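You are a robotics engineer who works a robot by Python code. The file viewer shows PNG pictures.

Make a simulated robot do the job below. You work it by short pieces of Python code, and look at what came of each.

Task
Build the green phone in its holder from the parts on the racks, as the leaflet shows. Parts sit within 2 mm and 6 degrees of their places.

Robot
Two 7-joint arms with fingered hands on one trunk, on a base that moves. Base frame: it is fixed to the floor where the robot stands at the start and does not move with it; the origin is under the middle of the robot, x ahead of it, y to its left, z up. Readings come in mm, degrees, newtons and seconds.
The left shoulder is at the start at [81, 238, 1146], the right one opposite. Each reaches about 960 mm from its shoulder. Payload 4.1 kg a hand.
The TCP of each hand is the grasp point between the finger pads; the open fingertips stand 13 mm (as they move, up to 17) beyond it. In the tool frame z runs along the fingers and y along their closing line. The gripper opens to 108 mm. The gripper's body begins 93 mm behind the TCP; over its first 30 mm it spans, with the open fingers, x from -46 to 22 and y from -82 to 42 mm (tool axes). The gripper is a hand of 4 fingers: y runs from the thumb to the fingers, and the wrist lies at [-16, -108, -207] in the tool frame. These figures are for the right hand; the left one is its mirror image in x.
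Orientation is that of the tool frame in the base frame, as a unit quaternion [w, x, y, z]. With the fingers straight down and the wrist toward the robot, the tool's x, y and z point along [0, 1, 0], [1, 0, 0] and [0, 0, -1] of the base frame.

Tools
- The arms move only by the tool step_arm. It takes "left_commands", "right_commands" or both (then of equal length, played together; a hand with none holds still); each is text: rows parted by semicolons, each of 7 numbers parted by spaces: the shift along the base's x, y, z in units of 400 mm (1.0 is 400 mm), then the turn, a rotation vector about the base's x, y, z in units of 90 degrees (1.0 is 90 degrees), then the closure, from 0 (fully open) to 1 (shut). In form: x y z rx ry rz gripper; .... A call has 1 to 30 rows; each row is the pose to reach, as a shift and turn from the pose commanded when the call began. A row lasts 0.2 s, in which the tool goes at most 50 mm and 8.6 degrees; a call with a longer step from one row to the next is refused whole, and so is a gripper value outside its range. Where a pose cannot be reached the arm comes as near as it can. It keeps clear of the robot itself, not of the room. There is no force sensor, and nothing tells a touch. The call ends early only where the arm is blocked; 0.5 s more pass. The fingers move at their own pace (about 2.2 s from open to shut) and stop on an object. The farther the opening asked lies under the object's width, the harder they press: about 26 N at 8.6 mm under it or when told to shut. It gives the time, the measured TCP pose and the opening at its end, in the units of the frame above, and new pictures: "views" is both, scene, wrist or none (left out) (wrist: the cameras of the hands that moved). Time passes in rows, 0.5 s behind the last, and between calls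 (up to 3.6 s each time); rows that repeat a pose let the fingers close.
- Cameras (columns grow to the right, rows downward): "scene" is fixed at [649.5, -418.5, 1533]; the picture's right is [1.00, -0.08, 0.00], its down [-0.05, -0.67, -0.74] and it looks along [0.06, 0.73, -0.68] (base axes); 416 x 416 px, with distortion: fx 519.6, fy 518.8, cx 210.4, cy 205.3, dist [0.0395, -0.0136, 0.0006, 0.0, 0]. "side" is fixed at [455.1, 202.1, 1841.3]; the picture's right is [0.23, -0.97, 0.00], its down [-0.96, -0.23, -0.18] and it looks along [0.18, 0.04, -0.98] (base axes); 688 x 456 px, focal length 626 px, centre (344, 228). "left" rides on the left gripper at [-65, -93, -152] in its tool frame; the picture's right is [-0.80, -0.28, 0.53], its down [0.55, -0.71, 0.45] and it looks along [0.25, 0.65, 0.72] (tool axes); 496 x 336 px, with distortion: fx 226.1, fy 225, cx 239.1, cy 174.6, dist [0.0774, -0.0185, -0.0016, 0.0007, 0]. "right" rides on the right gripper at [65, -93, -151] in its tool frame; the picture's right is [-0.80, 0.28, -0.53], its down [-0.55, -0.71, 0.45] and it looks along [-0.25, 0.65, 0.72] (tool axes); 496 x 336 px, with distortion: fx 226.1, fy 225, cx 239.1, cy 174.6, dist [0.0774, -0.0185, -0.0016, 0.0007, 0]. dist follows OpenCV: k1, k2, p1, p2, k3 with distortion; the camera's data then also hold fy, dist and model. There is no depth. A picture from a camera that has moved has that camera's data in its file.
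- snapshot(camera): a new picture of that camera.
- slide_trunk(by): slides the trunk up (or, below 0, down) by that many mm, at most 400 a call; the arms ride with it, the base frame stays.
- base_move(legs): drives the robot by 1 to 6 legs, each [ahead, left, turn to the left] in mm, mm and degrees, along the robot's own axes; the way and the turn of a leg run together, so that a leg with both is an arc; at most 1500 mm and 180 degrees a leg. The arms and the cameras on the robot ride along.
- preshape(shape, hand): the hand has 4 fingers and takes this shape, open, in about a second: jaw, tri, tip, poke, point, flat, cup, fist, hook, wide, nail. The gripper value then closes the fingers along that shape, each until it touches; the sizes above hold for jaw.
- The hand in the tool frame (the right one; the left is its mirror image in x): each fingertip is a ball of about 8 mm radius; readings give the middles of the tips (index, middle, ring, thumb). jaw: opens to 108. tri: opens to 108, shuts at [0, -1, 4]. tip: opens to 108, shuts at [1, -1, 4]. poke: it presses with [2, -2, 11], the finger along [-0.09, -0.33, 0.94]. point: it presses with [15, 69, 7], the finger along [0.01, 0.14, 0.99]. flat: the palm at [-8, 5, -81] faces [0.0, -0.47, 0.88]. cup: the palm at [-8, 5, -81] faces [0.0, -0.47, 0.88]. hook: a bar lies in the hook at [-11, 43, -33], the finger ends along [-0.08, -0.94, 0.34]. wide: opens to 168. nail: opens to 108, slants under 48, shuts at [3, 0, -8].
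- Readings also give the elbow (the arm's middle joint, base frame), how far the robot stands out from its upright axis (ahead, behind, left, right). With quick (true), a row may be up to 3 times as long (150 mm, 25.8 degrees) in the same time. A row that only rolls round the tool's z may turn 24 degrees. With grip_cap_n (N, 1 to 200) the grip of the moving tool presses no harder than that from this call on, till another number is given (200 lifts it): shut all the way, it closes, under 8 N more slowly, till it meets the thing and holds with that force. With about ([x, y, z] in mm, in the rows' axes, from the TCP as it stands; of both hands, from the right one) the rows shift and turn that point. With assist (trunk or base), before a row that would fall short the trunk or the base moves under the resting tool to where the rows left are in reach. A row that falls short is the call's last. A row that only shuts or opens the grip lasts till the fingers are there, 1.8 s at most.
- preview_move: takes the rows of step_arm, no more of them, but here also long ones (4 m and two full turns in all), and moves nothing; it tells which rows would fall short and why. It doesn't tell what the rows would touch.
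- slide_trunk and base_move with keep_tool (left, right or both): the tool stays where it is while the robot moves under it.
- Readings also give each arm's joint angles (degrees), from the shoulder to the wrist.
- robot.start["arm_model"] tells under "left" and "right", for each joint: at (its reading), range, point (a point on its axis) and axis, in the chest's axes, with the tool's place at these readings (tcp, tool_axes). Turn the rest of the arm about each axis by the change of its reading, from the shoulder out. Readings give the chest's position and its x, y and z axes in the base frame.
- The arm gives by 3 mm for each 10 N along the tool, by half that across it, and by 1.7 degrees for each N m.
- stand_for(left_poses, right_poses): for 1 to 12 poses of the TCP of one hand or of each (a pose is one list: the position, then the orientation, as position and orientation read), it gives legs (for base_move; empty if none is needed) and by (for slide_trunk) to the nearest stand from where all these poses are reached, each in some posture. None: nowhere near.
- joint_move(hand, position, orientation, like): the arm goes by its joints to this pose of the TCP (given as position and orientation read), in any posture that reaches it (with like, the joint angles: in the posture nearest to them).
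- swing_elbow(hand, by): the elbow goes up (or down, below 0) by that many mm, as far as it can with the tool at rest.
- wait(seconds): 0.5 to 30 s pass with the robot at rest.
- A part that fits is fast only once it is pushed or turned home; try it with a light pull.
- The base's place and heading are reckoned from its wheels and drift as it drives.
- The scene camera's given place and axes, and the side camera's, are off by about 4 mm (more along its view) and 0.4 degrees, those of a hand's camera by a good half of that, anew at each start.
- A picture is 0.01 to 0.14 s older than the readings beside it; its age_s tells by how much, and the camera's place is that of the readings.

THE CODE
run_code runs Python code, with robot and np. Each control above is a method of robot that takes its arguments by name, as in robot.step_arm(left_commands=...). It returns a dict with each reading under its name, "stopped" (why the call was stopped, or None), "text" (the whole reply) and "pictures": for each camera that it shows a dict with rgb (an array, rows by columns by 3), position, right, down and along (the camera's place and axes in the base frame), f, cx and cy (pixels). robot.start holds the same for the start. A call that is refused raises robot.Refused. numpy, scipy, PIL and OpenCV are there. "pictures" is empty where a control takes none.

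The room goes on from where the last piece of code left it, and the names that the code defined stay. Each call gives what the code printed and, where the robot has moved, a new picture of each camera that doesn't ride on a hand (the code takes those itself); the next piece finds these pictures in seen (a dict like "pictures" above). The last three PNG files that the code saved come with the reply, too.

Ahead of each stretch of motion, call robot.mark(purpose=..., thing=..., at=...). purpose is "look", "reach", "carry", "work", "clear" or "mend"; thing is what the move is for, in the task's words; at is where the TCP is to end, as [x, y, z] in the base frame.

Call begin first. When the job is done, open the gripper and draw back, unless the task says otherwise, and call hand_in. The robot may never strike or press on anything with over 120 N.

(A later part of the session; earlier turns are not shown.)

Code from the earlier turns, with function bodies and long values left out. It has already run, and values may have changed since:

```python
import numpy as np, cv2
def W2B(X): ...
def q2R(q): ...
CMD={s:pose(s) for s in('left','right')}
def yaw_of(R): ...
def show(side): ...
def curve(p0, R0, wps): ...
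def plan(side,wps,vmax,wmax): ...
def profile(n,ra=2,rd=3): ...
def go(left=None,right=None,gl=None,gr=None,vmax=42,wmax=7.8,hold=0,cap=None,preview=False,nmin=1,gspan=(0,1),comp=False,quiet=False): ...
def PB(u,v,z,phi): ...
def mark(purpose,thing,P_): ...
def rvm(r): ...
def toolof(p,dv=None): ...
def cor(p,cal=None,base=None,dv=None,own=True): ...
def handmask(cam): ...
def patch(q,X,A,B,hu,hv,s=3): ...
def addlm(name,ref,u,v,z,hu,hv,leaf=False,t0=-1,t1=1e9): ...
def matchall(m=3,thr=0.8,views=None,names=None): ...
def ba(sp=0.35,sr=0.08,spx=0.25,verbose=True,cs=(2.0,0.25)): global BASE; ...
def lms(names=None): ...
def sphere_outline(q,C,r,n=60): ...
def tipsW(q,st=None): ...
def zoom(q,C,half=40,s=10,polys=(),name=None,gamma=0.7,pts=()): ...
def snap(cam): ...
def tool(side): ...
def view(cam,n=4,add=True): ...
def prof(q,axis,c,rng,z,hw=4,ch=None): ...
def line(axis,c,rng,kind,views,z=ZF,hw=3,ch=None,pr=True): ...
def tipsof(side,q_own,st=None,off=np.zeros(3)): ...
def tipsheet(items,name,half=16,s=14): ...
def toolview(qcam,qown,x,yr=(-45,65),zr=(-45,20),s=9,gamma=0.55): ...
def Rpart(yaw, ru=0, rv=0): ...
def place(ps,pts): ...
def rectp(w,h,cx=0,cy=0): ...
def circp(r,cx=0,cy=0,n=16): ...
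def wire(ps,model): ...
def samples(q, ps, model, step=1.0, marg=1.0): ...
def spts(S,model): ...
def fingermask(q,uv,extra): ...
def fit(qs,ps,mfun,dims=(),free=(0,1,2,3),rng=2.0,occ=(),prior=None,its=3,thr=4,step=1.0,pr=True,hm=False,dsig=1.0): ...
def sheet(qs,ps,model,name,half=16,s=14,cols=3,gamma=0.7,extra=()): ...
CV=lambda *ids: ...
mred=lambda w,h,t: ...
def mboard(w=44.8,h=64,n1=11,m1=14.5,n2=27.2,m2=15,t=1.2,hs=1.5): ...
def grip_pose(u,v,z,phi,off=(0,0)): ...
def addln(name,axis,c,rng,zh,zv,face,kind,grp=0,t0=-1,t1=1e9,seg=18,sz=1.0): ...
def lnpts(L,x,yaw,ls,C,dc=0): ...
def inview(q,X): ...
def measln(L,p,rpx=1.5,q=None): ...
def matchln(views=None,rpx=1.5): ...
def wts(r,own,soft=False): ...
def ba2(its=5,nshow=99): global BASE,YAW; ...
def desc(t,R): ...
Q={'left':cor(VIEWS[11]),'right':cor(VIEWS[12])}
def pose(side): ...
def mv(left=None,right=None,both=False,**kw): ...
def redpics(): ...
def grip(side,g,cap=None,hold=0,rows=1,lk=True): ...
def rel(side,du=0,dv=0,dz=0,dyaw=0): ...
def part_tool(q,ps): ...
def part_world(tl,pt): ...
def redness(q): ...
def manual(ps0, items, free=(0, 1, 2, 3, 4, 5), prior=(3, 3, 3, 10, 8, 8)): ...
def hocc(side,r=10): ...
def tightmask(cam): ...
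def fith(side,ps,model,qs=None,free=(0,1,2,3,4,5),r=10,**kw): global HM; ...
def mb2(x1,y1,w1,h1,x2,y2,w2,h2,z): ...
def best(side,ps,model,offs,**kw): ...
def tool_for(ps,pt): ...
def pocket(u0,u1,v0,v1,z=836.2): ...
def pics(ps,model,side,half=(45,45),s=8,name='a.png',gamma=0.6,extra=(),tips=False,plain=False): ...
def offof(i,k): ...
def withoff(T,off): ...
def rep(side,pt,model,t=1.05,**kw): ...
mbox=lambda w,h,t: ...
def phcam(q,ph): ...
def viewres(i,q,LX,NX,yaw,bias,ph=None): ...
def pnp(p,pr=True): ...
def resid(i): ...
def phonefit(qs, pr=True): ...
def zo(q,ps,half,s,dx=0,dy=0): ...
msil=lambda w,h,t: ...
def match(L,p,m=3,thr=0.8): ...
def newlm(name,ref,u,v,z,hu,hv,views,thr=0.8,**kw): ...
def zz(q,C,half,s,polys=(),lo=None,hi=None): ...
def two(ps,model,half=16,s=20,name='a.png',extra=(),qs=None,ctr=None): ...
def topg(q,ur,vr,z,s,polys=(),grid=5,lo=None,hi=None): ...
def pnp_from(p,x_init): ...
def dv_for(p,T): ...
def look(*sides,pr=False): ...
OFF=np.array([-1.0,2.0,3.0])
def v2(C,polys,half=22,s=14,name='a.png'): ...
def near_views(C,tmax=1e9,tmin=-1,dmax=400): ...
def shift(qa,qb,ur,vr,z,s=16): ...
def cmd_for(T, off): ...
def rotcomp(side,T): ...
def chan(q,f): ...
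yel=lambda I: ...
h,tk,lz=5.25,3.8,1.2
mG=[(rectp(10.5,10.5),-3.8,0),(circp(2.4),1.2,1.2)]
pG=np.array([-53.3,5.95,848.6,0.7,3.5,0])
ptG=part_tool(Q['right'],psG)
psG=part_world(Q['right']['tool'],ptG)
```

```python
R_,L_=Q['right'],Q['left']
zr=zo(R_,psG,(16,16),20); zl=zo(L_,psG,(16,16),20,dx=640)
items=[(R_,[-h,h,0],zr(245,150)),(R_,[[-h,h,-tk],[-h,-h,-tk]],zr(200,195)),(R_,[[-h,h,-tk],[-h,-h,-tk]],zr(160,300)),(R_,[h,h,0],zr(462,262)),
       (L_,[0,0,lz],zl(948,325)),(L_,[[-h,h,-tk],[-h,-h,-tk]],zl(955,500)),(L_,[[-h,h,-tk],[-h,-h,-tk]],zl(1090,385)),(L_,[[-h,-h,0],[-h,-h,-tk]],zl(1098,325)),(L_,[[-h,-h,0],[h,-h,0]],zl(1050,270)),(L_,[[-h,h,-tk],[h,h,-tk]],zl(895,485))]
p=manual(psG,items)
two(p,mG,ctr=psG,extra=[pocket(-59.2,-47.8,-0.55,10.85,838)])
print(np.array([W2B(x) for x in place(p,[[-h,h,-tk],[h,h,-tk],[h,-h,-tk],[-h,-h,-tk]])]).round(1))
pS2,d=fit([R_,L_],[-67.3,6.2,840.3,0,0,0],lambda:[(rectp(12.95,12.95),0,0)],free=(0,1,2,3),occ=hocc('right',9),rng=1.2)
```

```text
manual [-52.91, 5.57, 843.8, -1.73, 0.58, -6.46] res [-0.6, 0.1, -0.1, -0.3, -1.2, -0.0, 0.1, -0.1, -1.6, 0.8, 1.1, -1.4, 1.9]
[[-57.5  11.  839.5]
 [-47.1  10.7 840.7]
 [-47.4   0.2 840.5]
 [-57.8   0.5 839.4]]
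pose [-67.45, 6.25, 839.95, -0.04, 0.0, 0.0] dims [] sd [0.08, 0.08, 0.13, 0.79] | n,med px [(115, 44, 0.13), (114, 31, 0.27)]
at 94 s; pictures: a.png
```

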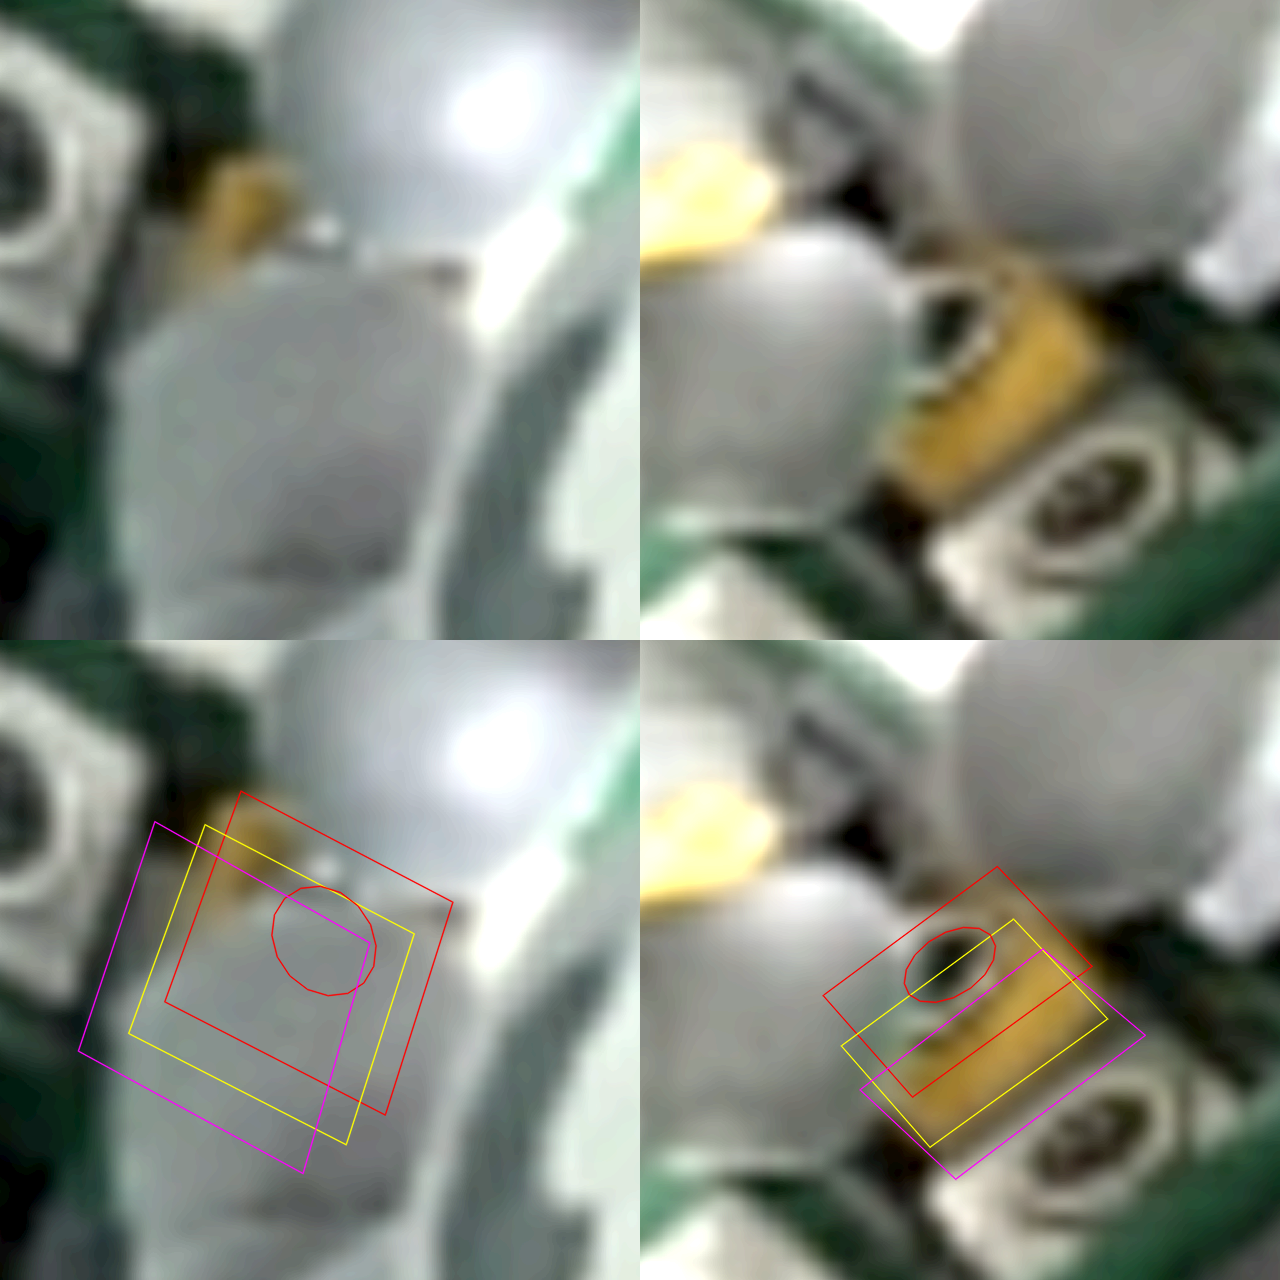

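```python
ptG=part_tool(Q['right'],p)
r=mv(right=[rel('right',-1.3,-0.2,0.4)],comp=False,both=True,vmax=3,nmin=1)
psG=part_world(Q['right']['tool'],ptG); print(psG.round(2))
two(psG,mG,extra=[pocket(-59.2,-47.8,-0.55,10.85,838)])
print(np.array([W2B(x) for x in place(psG,[[-h,h,-tk],[h,h,-tk],[h,-h,-tk],[-h,-h,-tk]])]).round(1))
```

```text
#116 left [-180.91, 130.8, 864.4] yaw -89.94 tilt -0.12 -0.30 | true-cmd [-4.06, -0.34, -0.92] open 57.0 [0.0, 36.3, -3.3] [3.3, -37.6, -3.7] [n 43 med 0.07 sd 0.16 ph [0.21, -0.15, 0.08]]
#117 right [-54.04, 2.99, 845.38] yaw -2.89 tilt 0.12 0.07 | true-cmd [-3.17, -1.24, -2.02] open 1.2 [2.0, 12.4, -5.9] [1.4, -7.8, -7.8] [n 51 med 0.05 sd 0.22 ph [0.4, -0.15, 0.05]]
[-54.8   7.2 843.2  -1.7   0.7  -6.4]
[[-59.5  12.6 839. ]
 [-49.   12.3 840.1]
 [-49.3   1.8 840. ]
 [-59.8   2.1 838.8]]
at 95 s; pictures: scene, side, a.png
```

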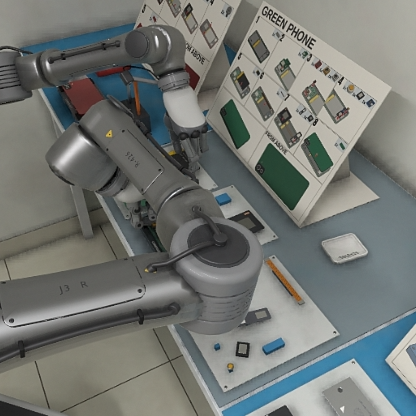

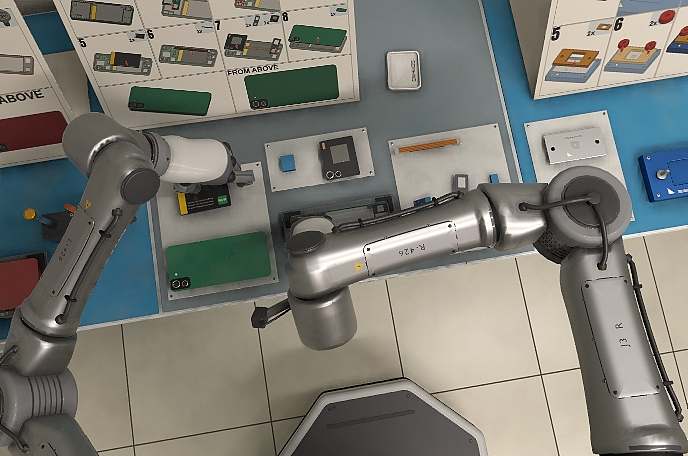

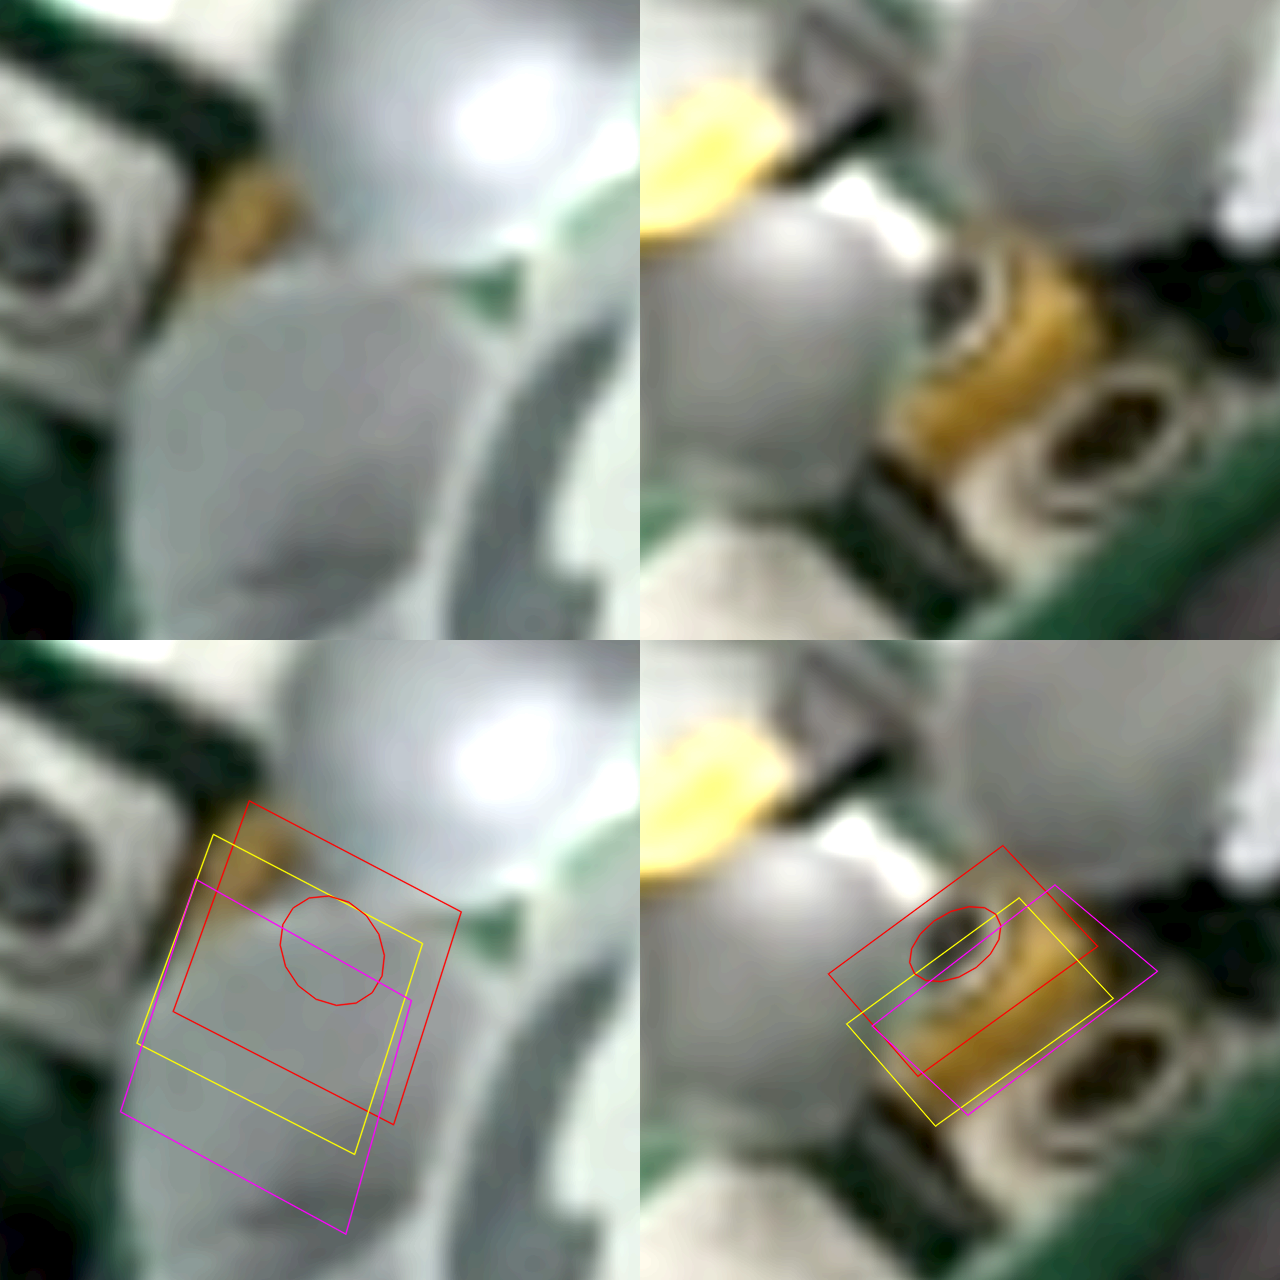

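```python
r=mv(right=[rel('right',0.6,-1.5,0.1)],comp=False,both=True,vmax=3,nmin=2)
psG=part_world(Q['right']['tool'],ptG); print(psG.round(2))
two(psG,mG,extra=[pocket(-59.2,-47.8,-0.55,10.85,838)])
print(np.array([W2B(x) for x in place(psG,[[-h,h,-tk],[h,h,-tk],[h,-h,-tk],[-h,-h,-tk]])]).round(1))
```

```text
#118 left [-180.92, 130.76, 864.43] yaw -89.92 tilt -0.11 -0.28 | true-cmd [-4.07, -0.38, -0.9] open 57.0 [0.0, 36.3, -3.3] [3.3, -37.6, -3.7] [n 44 med 0.07 sd 0.16 ph [0.34, -0.15, 0.06]]
#119 right [-52.7, 1.45, 846.51] yaw -2.88 tilt 0.11 0.06 | true-cmd [-2.44, -1.28, -0.98] open 0.7 [1.9, 11.3, -6.9] [1.6, -8.9, -8.4] [n 49 med 0.05 sd 0.23 ph [0.4, -0.15, 0.05]]
[-53.5   5.6 844.4  -1.7   0.7  -6.4]
[[-58.1  11.1 840.1]
 [-47.7  10.8 841.3]
 [-48.    0.3 841.1]
 [-58.4   0.6 839.9]]
at 96 s; pictures: scene, side, a.png
```

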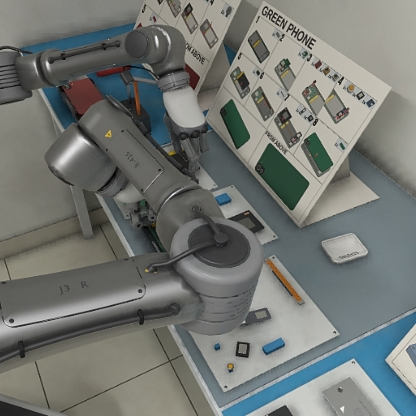

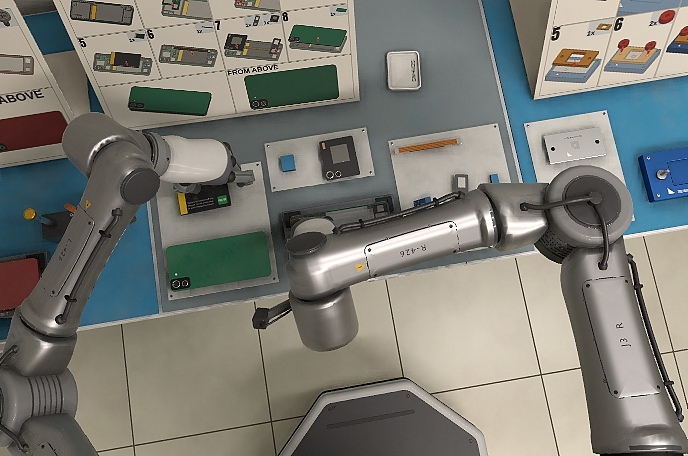

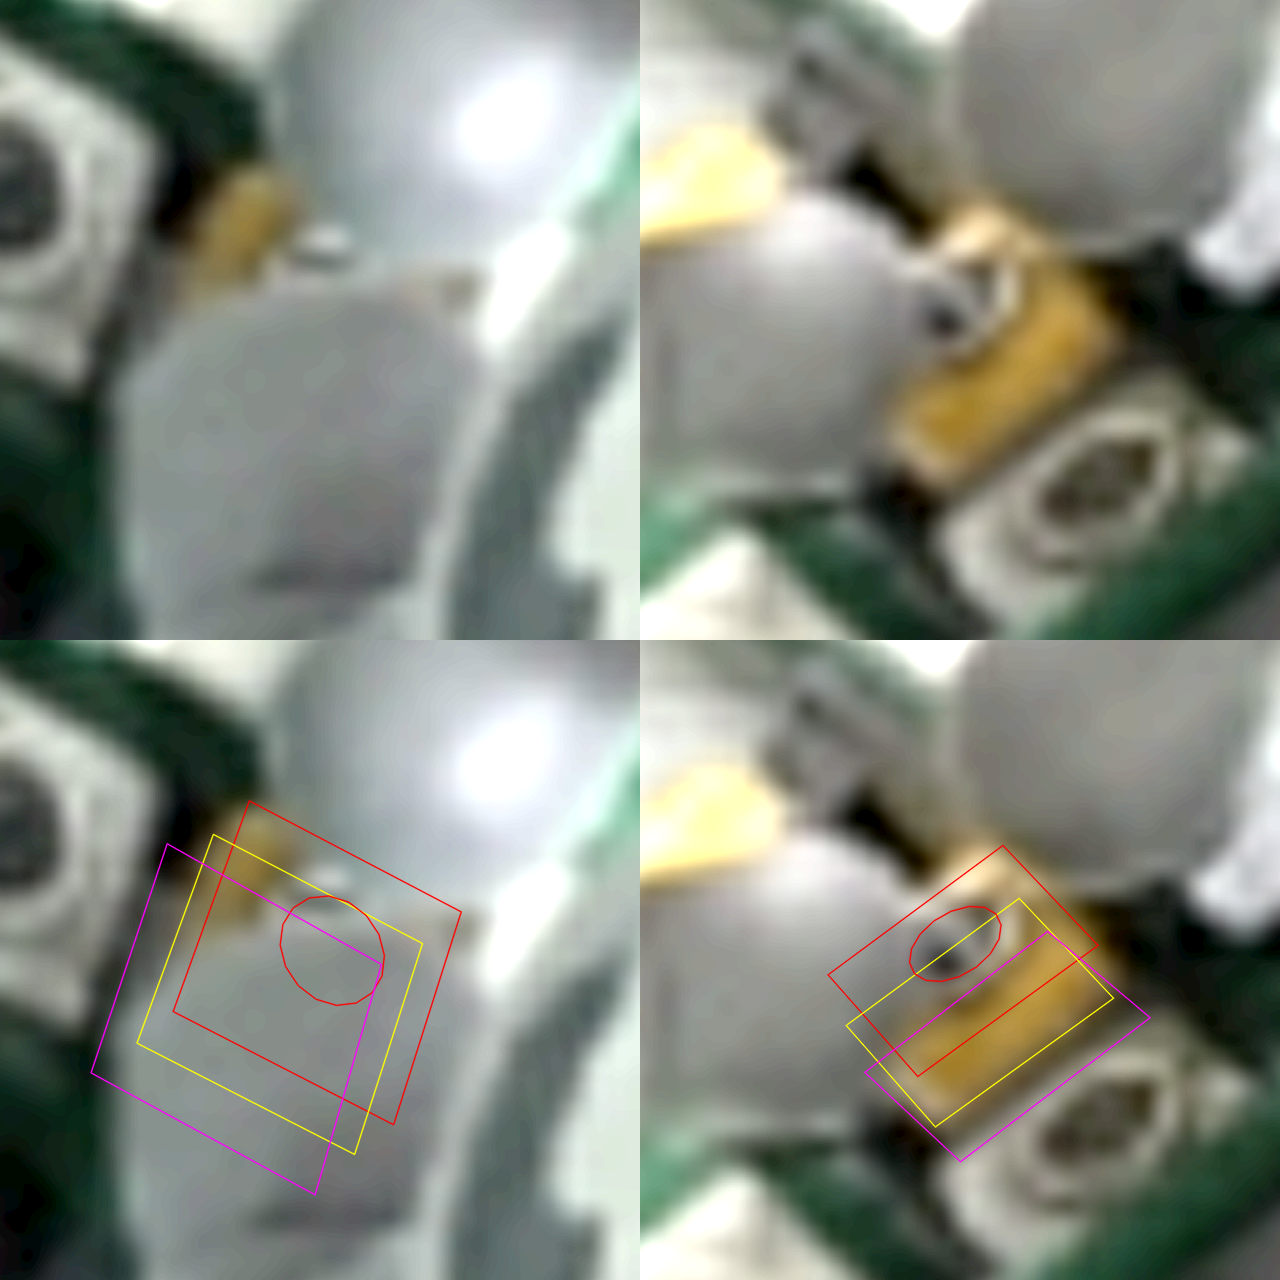

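```python
psG=psG+np.array([0.05,-0.45,0,0,0,0]); ptG=part_tool(Q['right'],psG)
r=mv(right=[rel('right',-0.6,-0.1,0)],comp=False,both=True,vmax=3,nmin=2)
psG=part_world(Q['right']['tool'],ptG); print(psG.round(2))
two(psG,mG,extra=[pocket(-59.2,-47.8,-0.55,10.85,838)])
print(np.array([W2B(x) for x in place(psG,[[-h,h,-tk],[h,h,-tk],[h,-h,-tk],[-h,-h,-tk]])]).round(1))
```

```text
#120 left [-180.9, 130.81, 864.38] yaw -89.93 tilt -0.13 -0.29 | true-cmd [-4.05, -0.32, -0.94] open 57.0 [0.0, 36.3, -3.3] [3.3, -37.6, -3.7] [n 43 med 0.08 sd 0.17 ph [0.13, -0.15, 0.09]]
#121 right [-53.71, 0.68, 846.4] yaw -2.90 tilt 0.08 0.03 | true-cmd [-2.85, -1.95, -1.09] open 0.7 [1.9, 11.3, -6.9] [1.6, -8.9, -8.4] [n 51 med 0.05 sd 0.21 ph [0.4, -0.15, 0.05]]
[-54.5   4.4 844.3  -1.7   0.6  -6.5]
[[-59.1   9.9 840. ]
 [-48.7   9.5 841.2]
 [-49.   -1.  841. ]
 [-59.4  -0.6 839.8]]
at 97 s; pictures: scene, side, a.png
```

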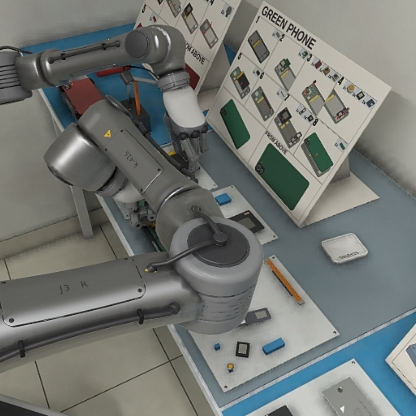

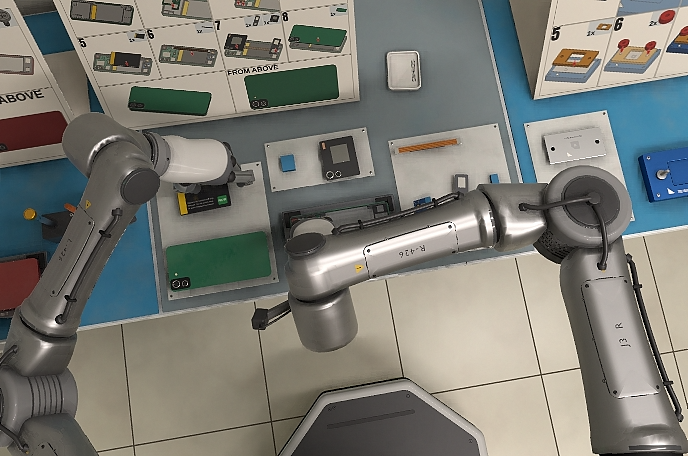

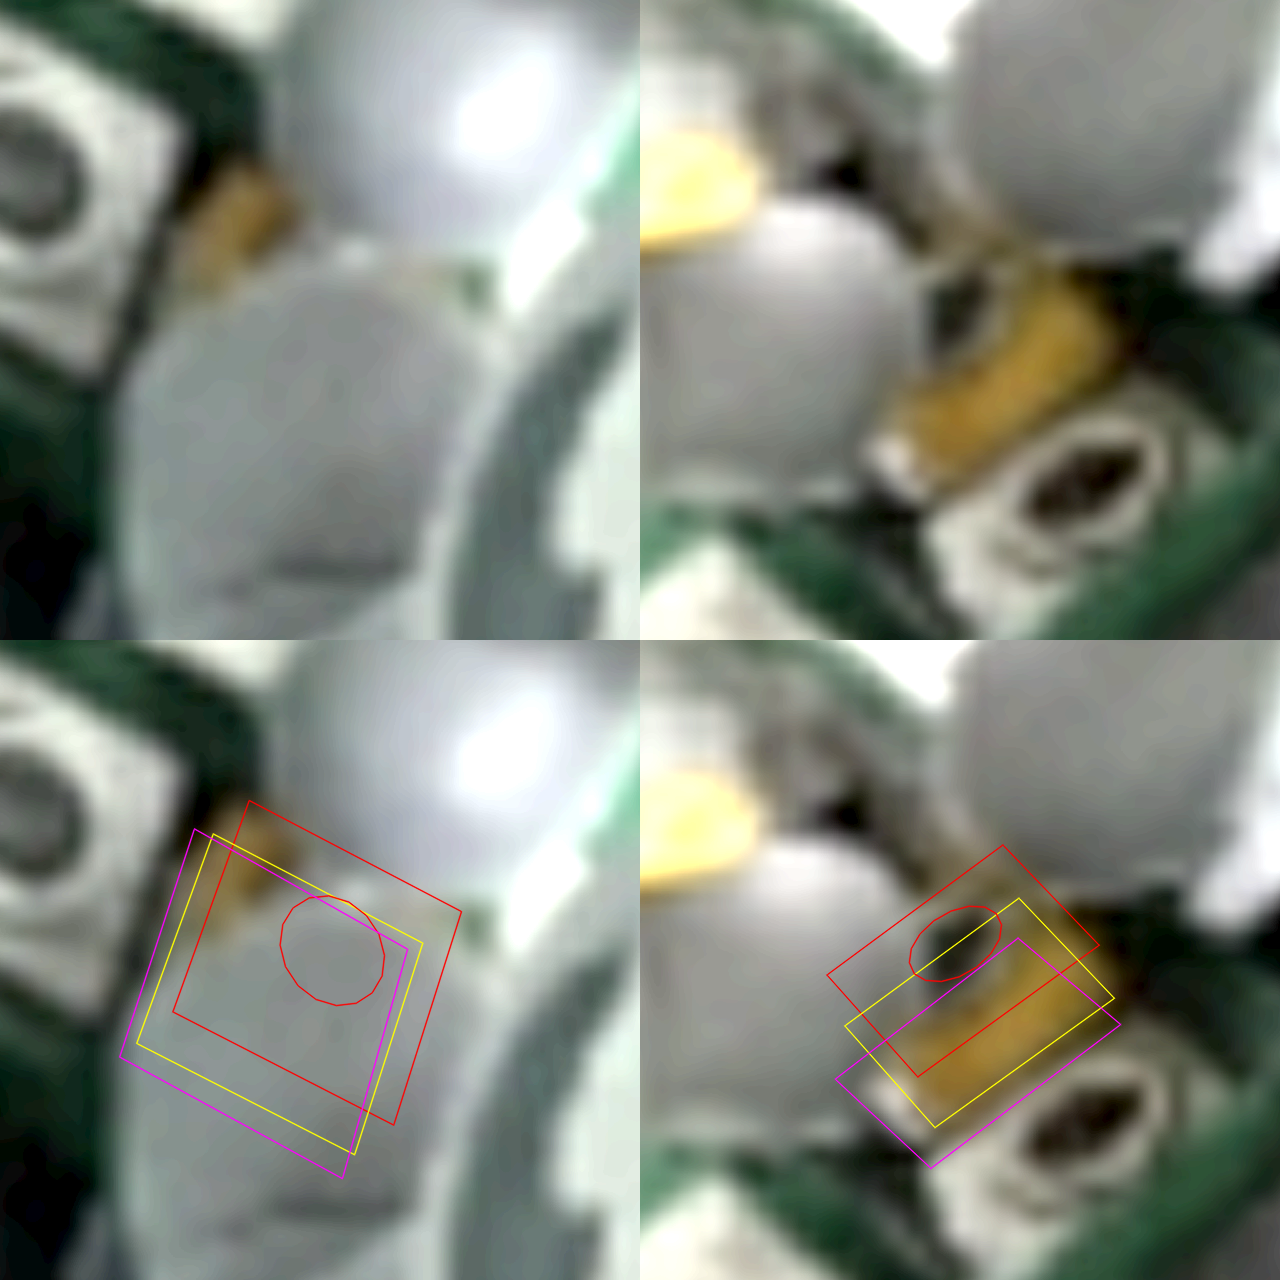

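```python
psG=psG+np.array([-0.2,0.1,-0.3,0,0,0]); ptG=part_tool(Q['right'],psG)
r=mv(right=[rel('right',0.3,0.35,0)],comp=False,both=True,vmax=3,nmin=2)
psG=part_world(Q['right']['tool'],ptG); print(psG.round(2))
two(psG,mG,extra=[pocket(-59.2,-47.8,-0.55,10.85,838)])
print(np.array([W2B(x) for x in place(psG,[[-h,h,-tk],[h,h,-tk],[h,-h,-tk],[-h,-h,-tk]])]).round(1))
```

```text
#122 left [-180.85, 130.72, 864.45] yaw -89.92 tilt -0.11 -0.28 | true-cmd [-4.01, -0.42, -0.88] open 57.0 [0.0, 36.3, -3.3] [3.3, -37.6, -3.7] [n 43 med 0.07 sd 0.16 ph [0.12, -0.15, 0.09]]
#123 right [-53.8, 0.59, 846.59] yaw -2.88 tilt 0.07 0.05 | true-cmd [-3.24, -2.4, -0.9] open 0.0 [1.4, 11.6, -6.1] [1.6, -8.9, -8.4] [n 52 med 0.05 sd 0.22 ph [0.4, -0.15, 0.05]]
[-54.7   4.4 844.2  -1.7   0.6  -6.4]
[[-59.4   9.9 839.9]
 [-48.9   9.5 841. ]
 [-49.3  -0.9 840.9]
 [-59.7  -0.6 839.7]]
at 98 s; pictures: scene, side, a.png
```

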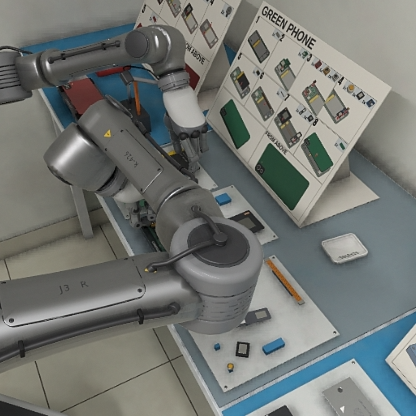

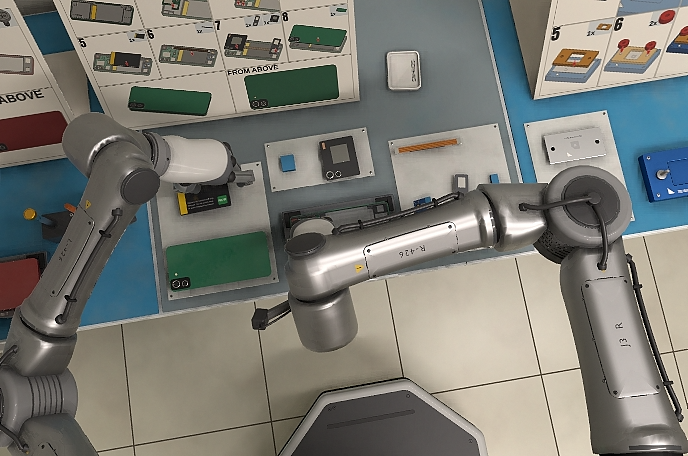

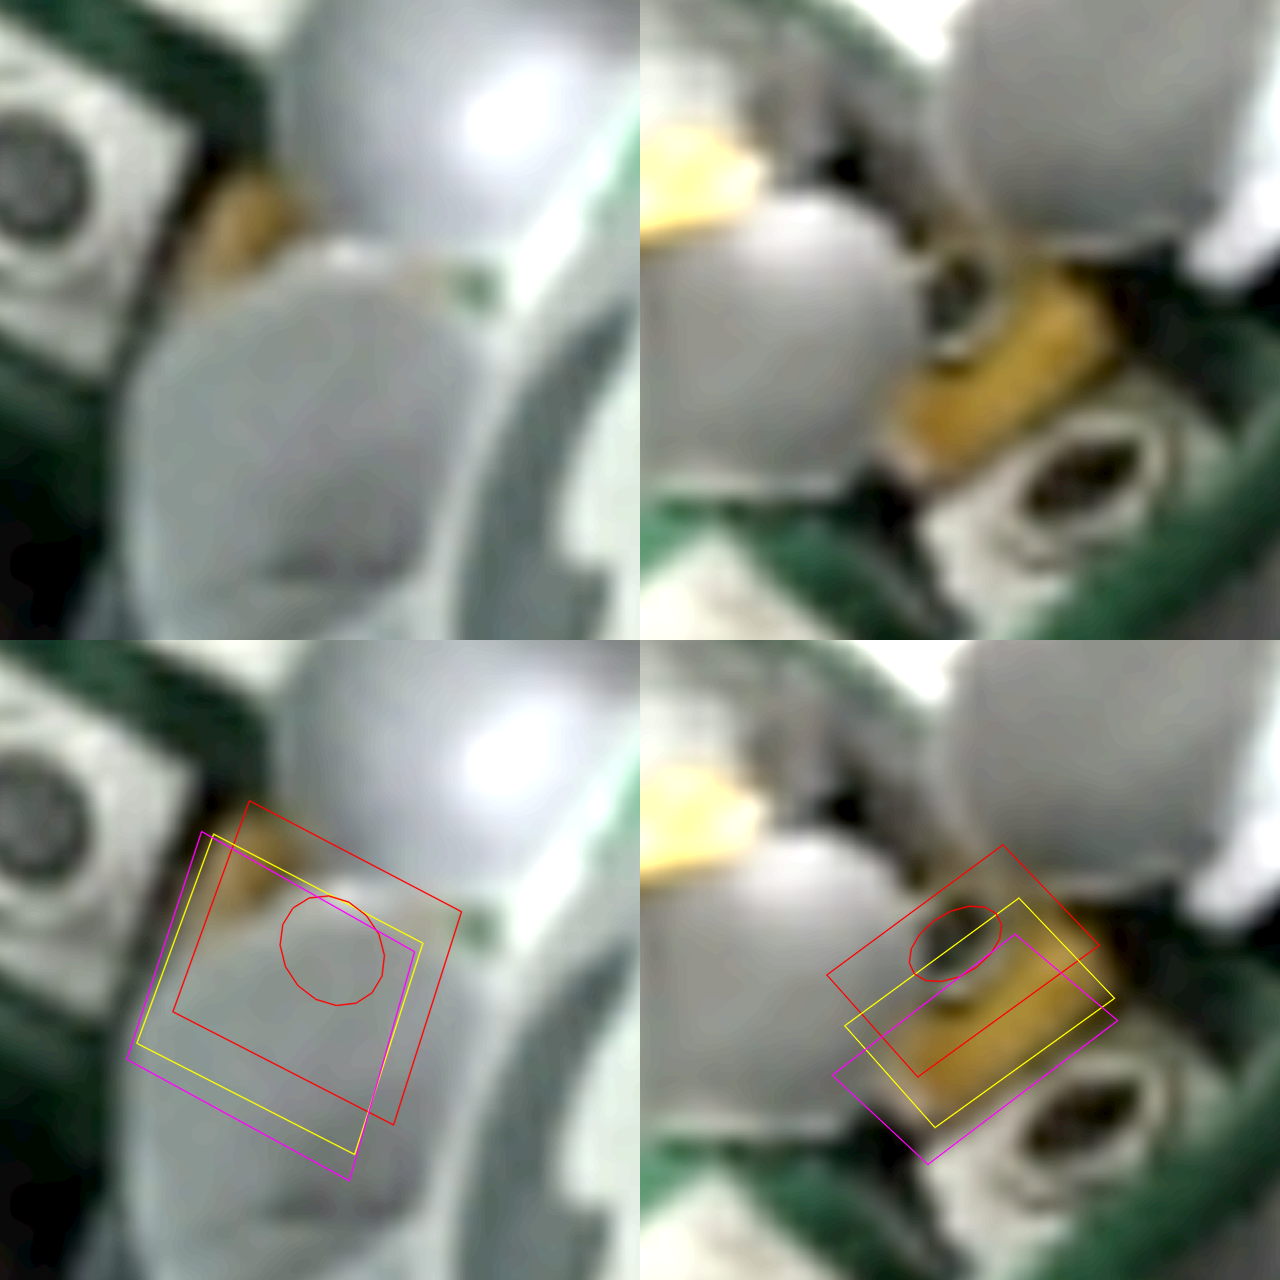

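```python
r=mv(right=[rel('right',0.6,0.6,-0.2)],comp=False,both=True,vmax=3,nmin=1)
psG=part_world(Q['right']['tool'],ptG); print(psG.round(2))
two(psG,mG,extra=[pocket(-59.2,-47.8,-0.55,10.85,838)])
print(np.array([W2B(x) for x in place(psG,[[-h,h,-tk],[h,h,-tk],[h,-h,-tk],[-h,-h,-tk]])]).round(1))
```

```text
#124 left [-180.85, 130.75, 864.23] yaw -89.91 tilt -0.15 -0.30 | true-cmd [-4.01, -0.38, -1.1] open 57.0 [0.0, 36.3, -3.3] [3.3, -37.6, -3.7] [n 42 med 0.08 sd 0.19 ph [0.15, -0.15, 0.08]]
#125 right [-53.24, 0.91, 846.3] yaw -2.87 tilt 0.08 0.06 | true-cmd [-3.28, -2.67, -1.0] open 0.7 [1.4, 11.6, -6.1] [1.6, -8.9, -8.4] [n 51 med 0.05 sd 0.22 ph [0.4, -0.15, 0.05]]
[-54.2   4.8 843.9  -1.7   0.6  -6.4]
[[-58.8  10.2 839.6]
 [-48.4   9.9 840.7]
 [-48.7  -0.6 840.6]
 [-59.1  -0.3 839.4]]
at 99 s; pictures: scene, side, a.png
```

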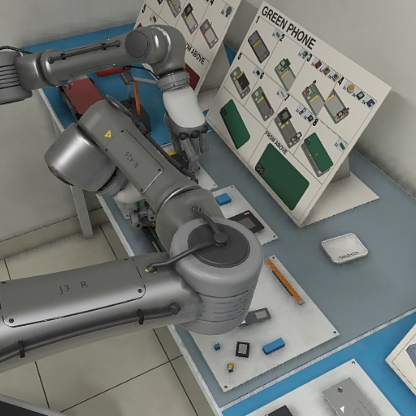

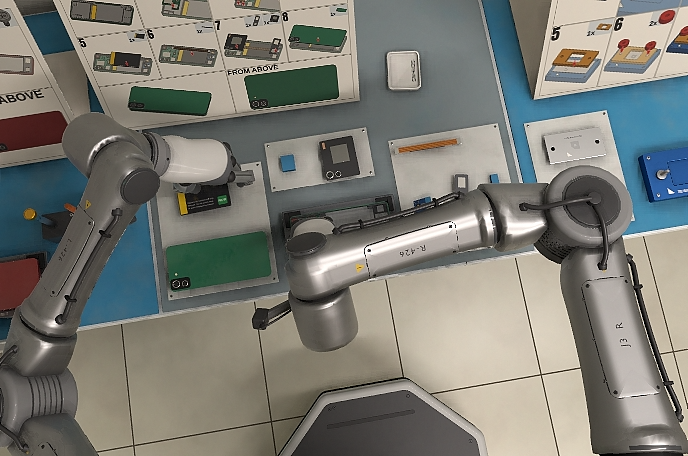

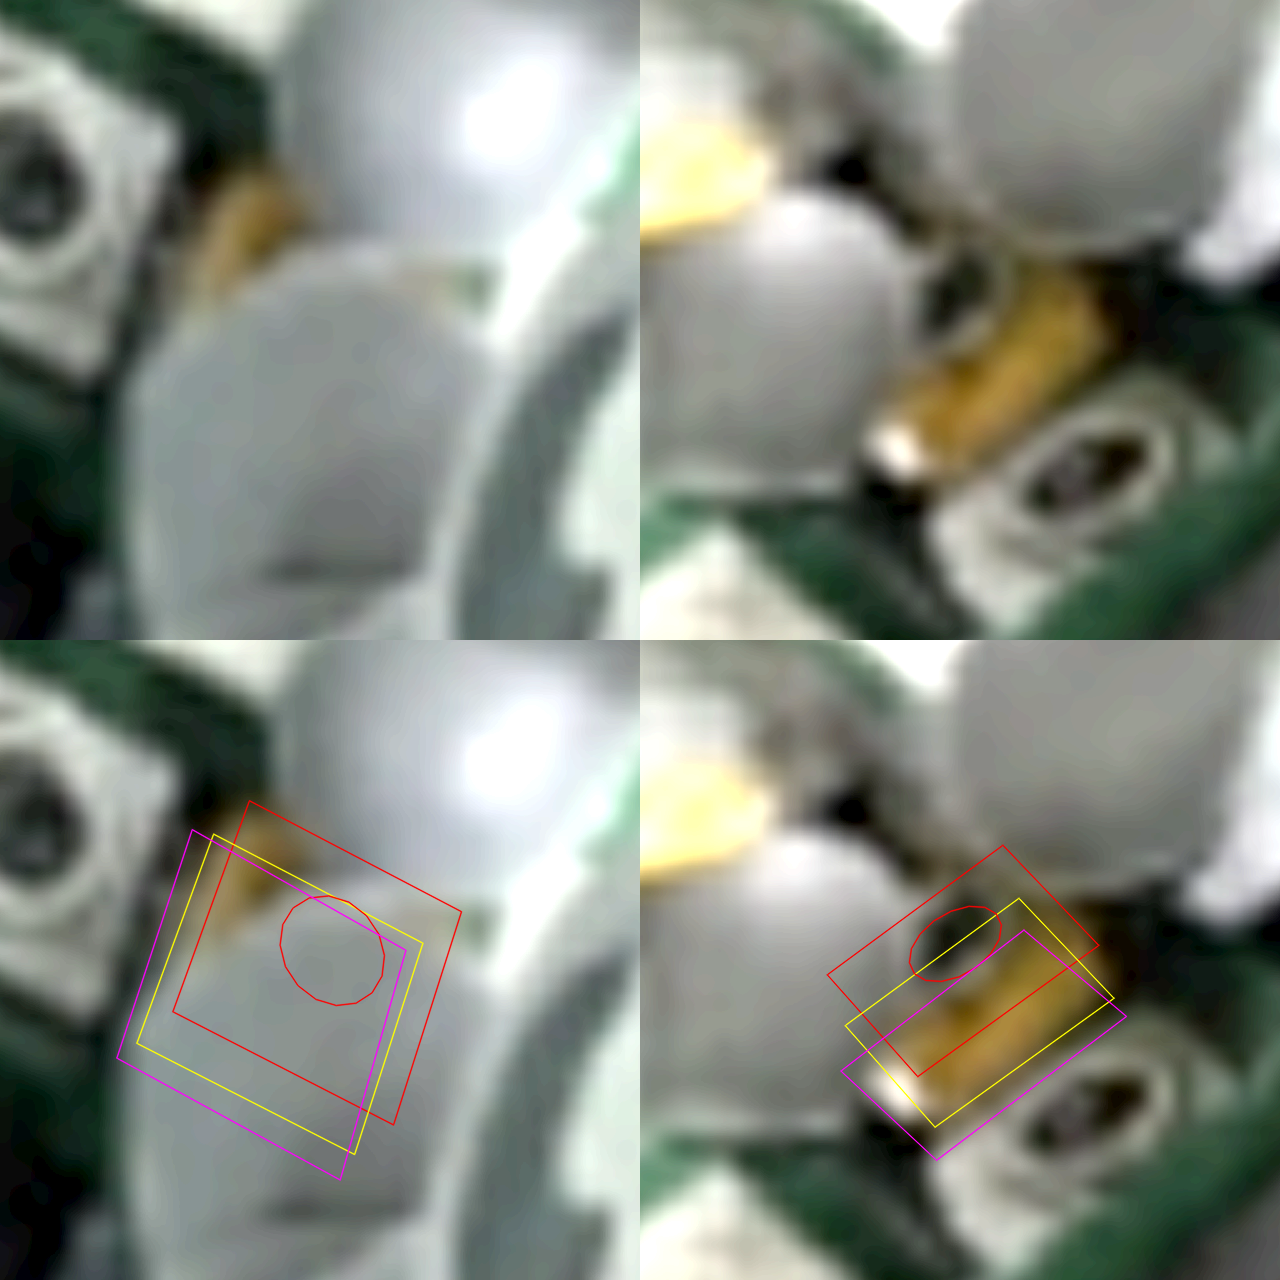

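```python
mark('clear','gold camera',CMD['right'][0]+[0,0,10])
r=grip('right',0.84)
pe=np.array([-53.5,5.15,840,0,0,0])
two(pe,mG,extra=[pocket(-59.2,-47.8,-0.55,10.85,838)])
```

```text
#126 left [-180.89, 130.73, 864.46] yaw -89.91 tilt -0.10 -0.27 | true-cmd [-4.04, -0.41, -0.87] open 57.0 [0.0, 36.3, -3.3] [3.3, -37.6, -3.7] [n 47 med 0.08 sd 0.16 ph [0.1, -0.15, 0.09]]
#127 right [-53.09, 1.02, 846.08] yaw -2.89 tilt 0.07 0.03 | true-cmd [-3.13, -2.56, -1.21] open 18.6 [2.9, 16.2, -7.7] [1.0, -17.8, -9.1] [n 52 med 0.05 sd 0.21 ph [0.4, -0.15, 0.05]]
at 100 s; pictures: scene, side, a.png
```

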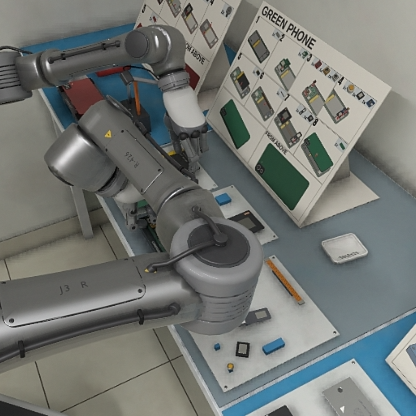

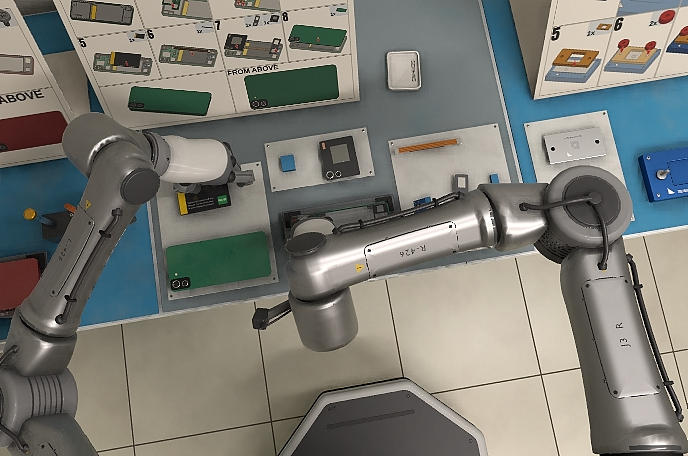

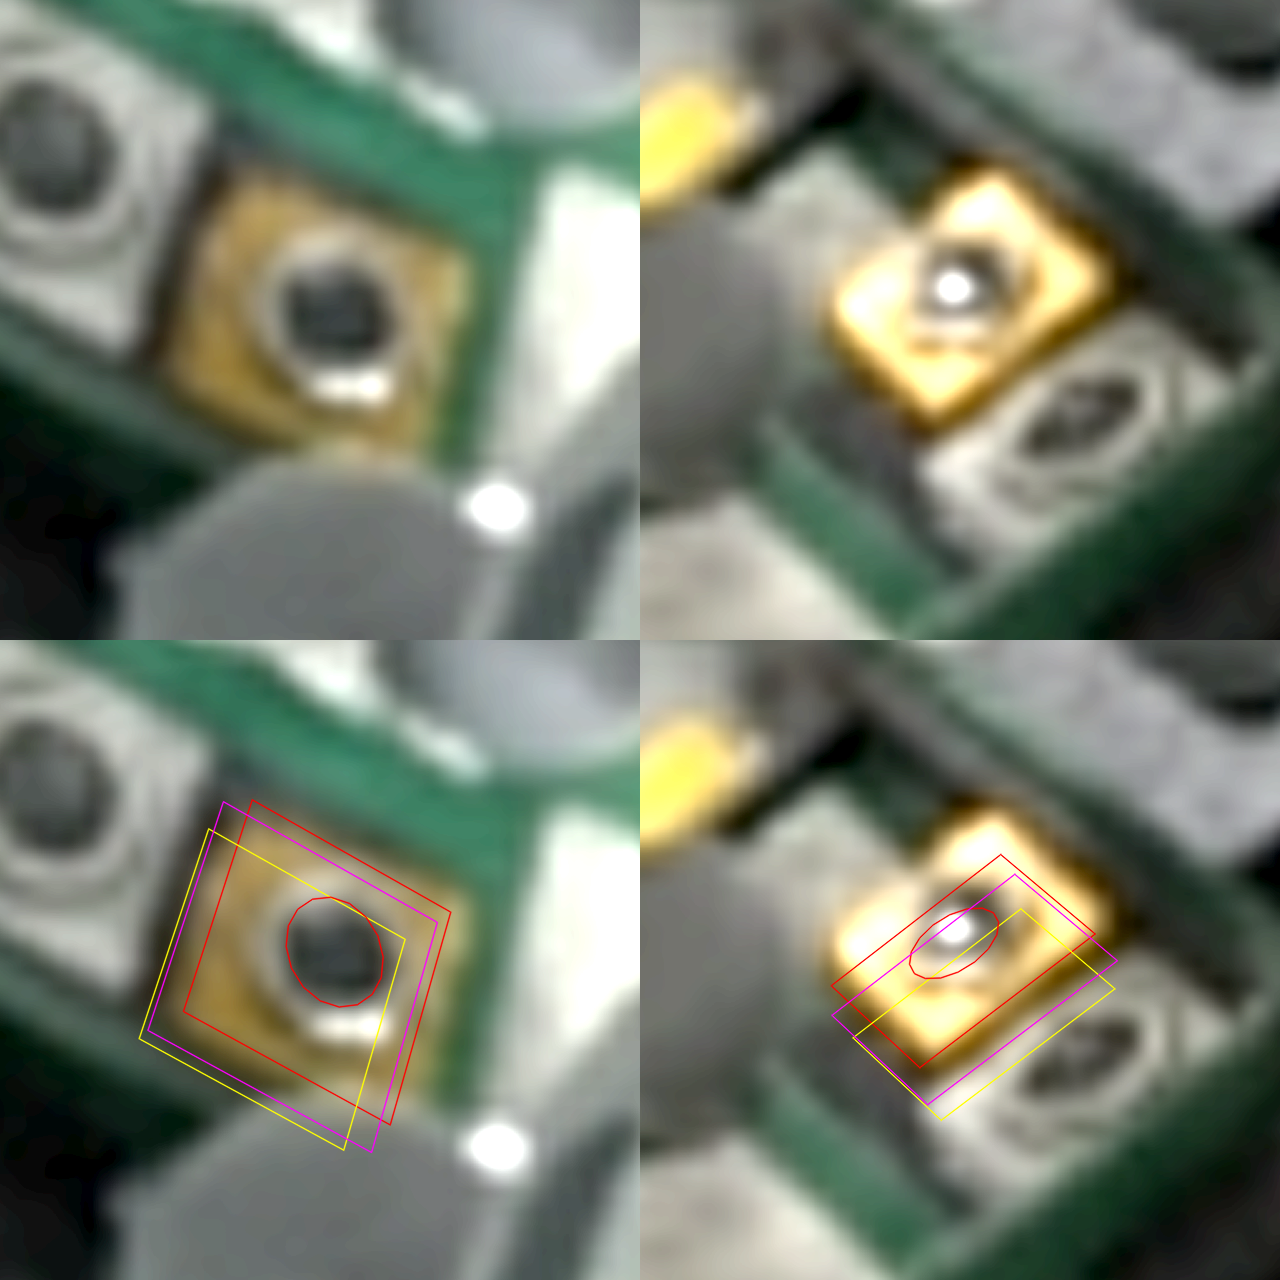

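```python
R_,L_=Q['right'],Q['left']
p2,d=fit([R_,L_],[-53.5,4.6,841.3,0,0,-9],lambda w:[(rectp(w,w),0,0)],dims=[10.6],free=(0,1,2,3,4,5),occ=hocc('right',9),rng=1.2)
pS2,d2=fit([R_,L_],[-67.3,6.2,840.3,0,0,0],lambda:[(rectp(12.95,12.95),0,0)],free=(0,1,2,3,4,5),occ=hocc('right',9),rng=1.2)
mG=[(rectp(d[0],d[0]),-4.2,0),(circp(2.4),1.2,1.2)]
two(p2,mG,ctr=pe,extra=[pocket(-59.2,-47.8,-0.55,10.85,838)])
h=d[0]/2;tk=4.2
print(np.array([W2B(x) for x in place(p2,[[-h,h,-tk],[h,h,-tk],[h,-h,-tk],[-h,-h,-tk]])]).round(1))
print([W2B(t).round(1) for t in tipsof('right',Q['right'],off=OFF)])
```

```text
pose [-53.47, 4.53, 841.32, 3.34, -0.03, -16.23] dims [10.33] sd [0.12, 0.07, 0.12, 1.11, 1.6, 1.93, 0.13] | n,med px [(127, 27, 0.15), (126, 29, 0.11)]
pose [-67.82, 5.48, 840.31, 0.21, -1.16, 3.14] dims [] sd [0.08, 0.06, 0.1, 0.71, 0.81, 0.83] | n,med px [(127, 44, 0.13), (126, 35, 0.14)]
[[-57.5   9.4 835.8]
 [-47.6  10.  838.6]
 [-47.1  -0.3 838.8]
 [-57.   -0.9 835.9]]
[array([-54.1,  19.3, 850.8]), array([-42.4,  -2. , 896. ]), array([-25.5,  -6.1, 903.5]), array([-53.9, -14.8, 852.2])]
at 100 s; pictures: a.png
```

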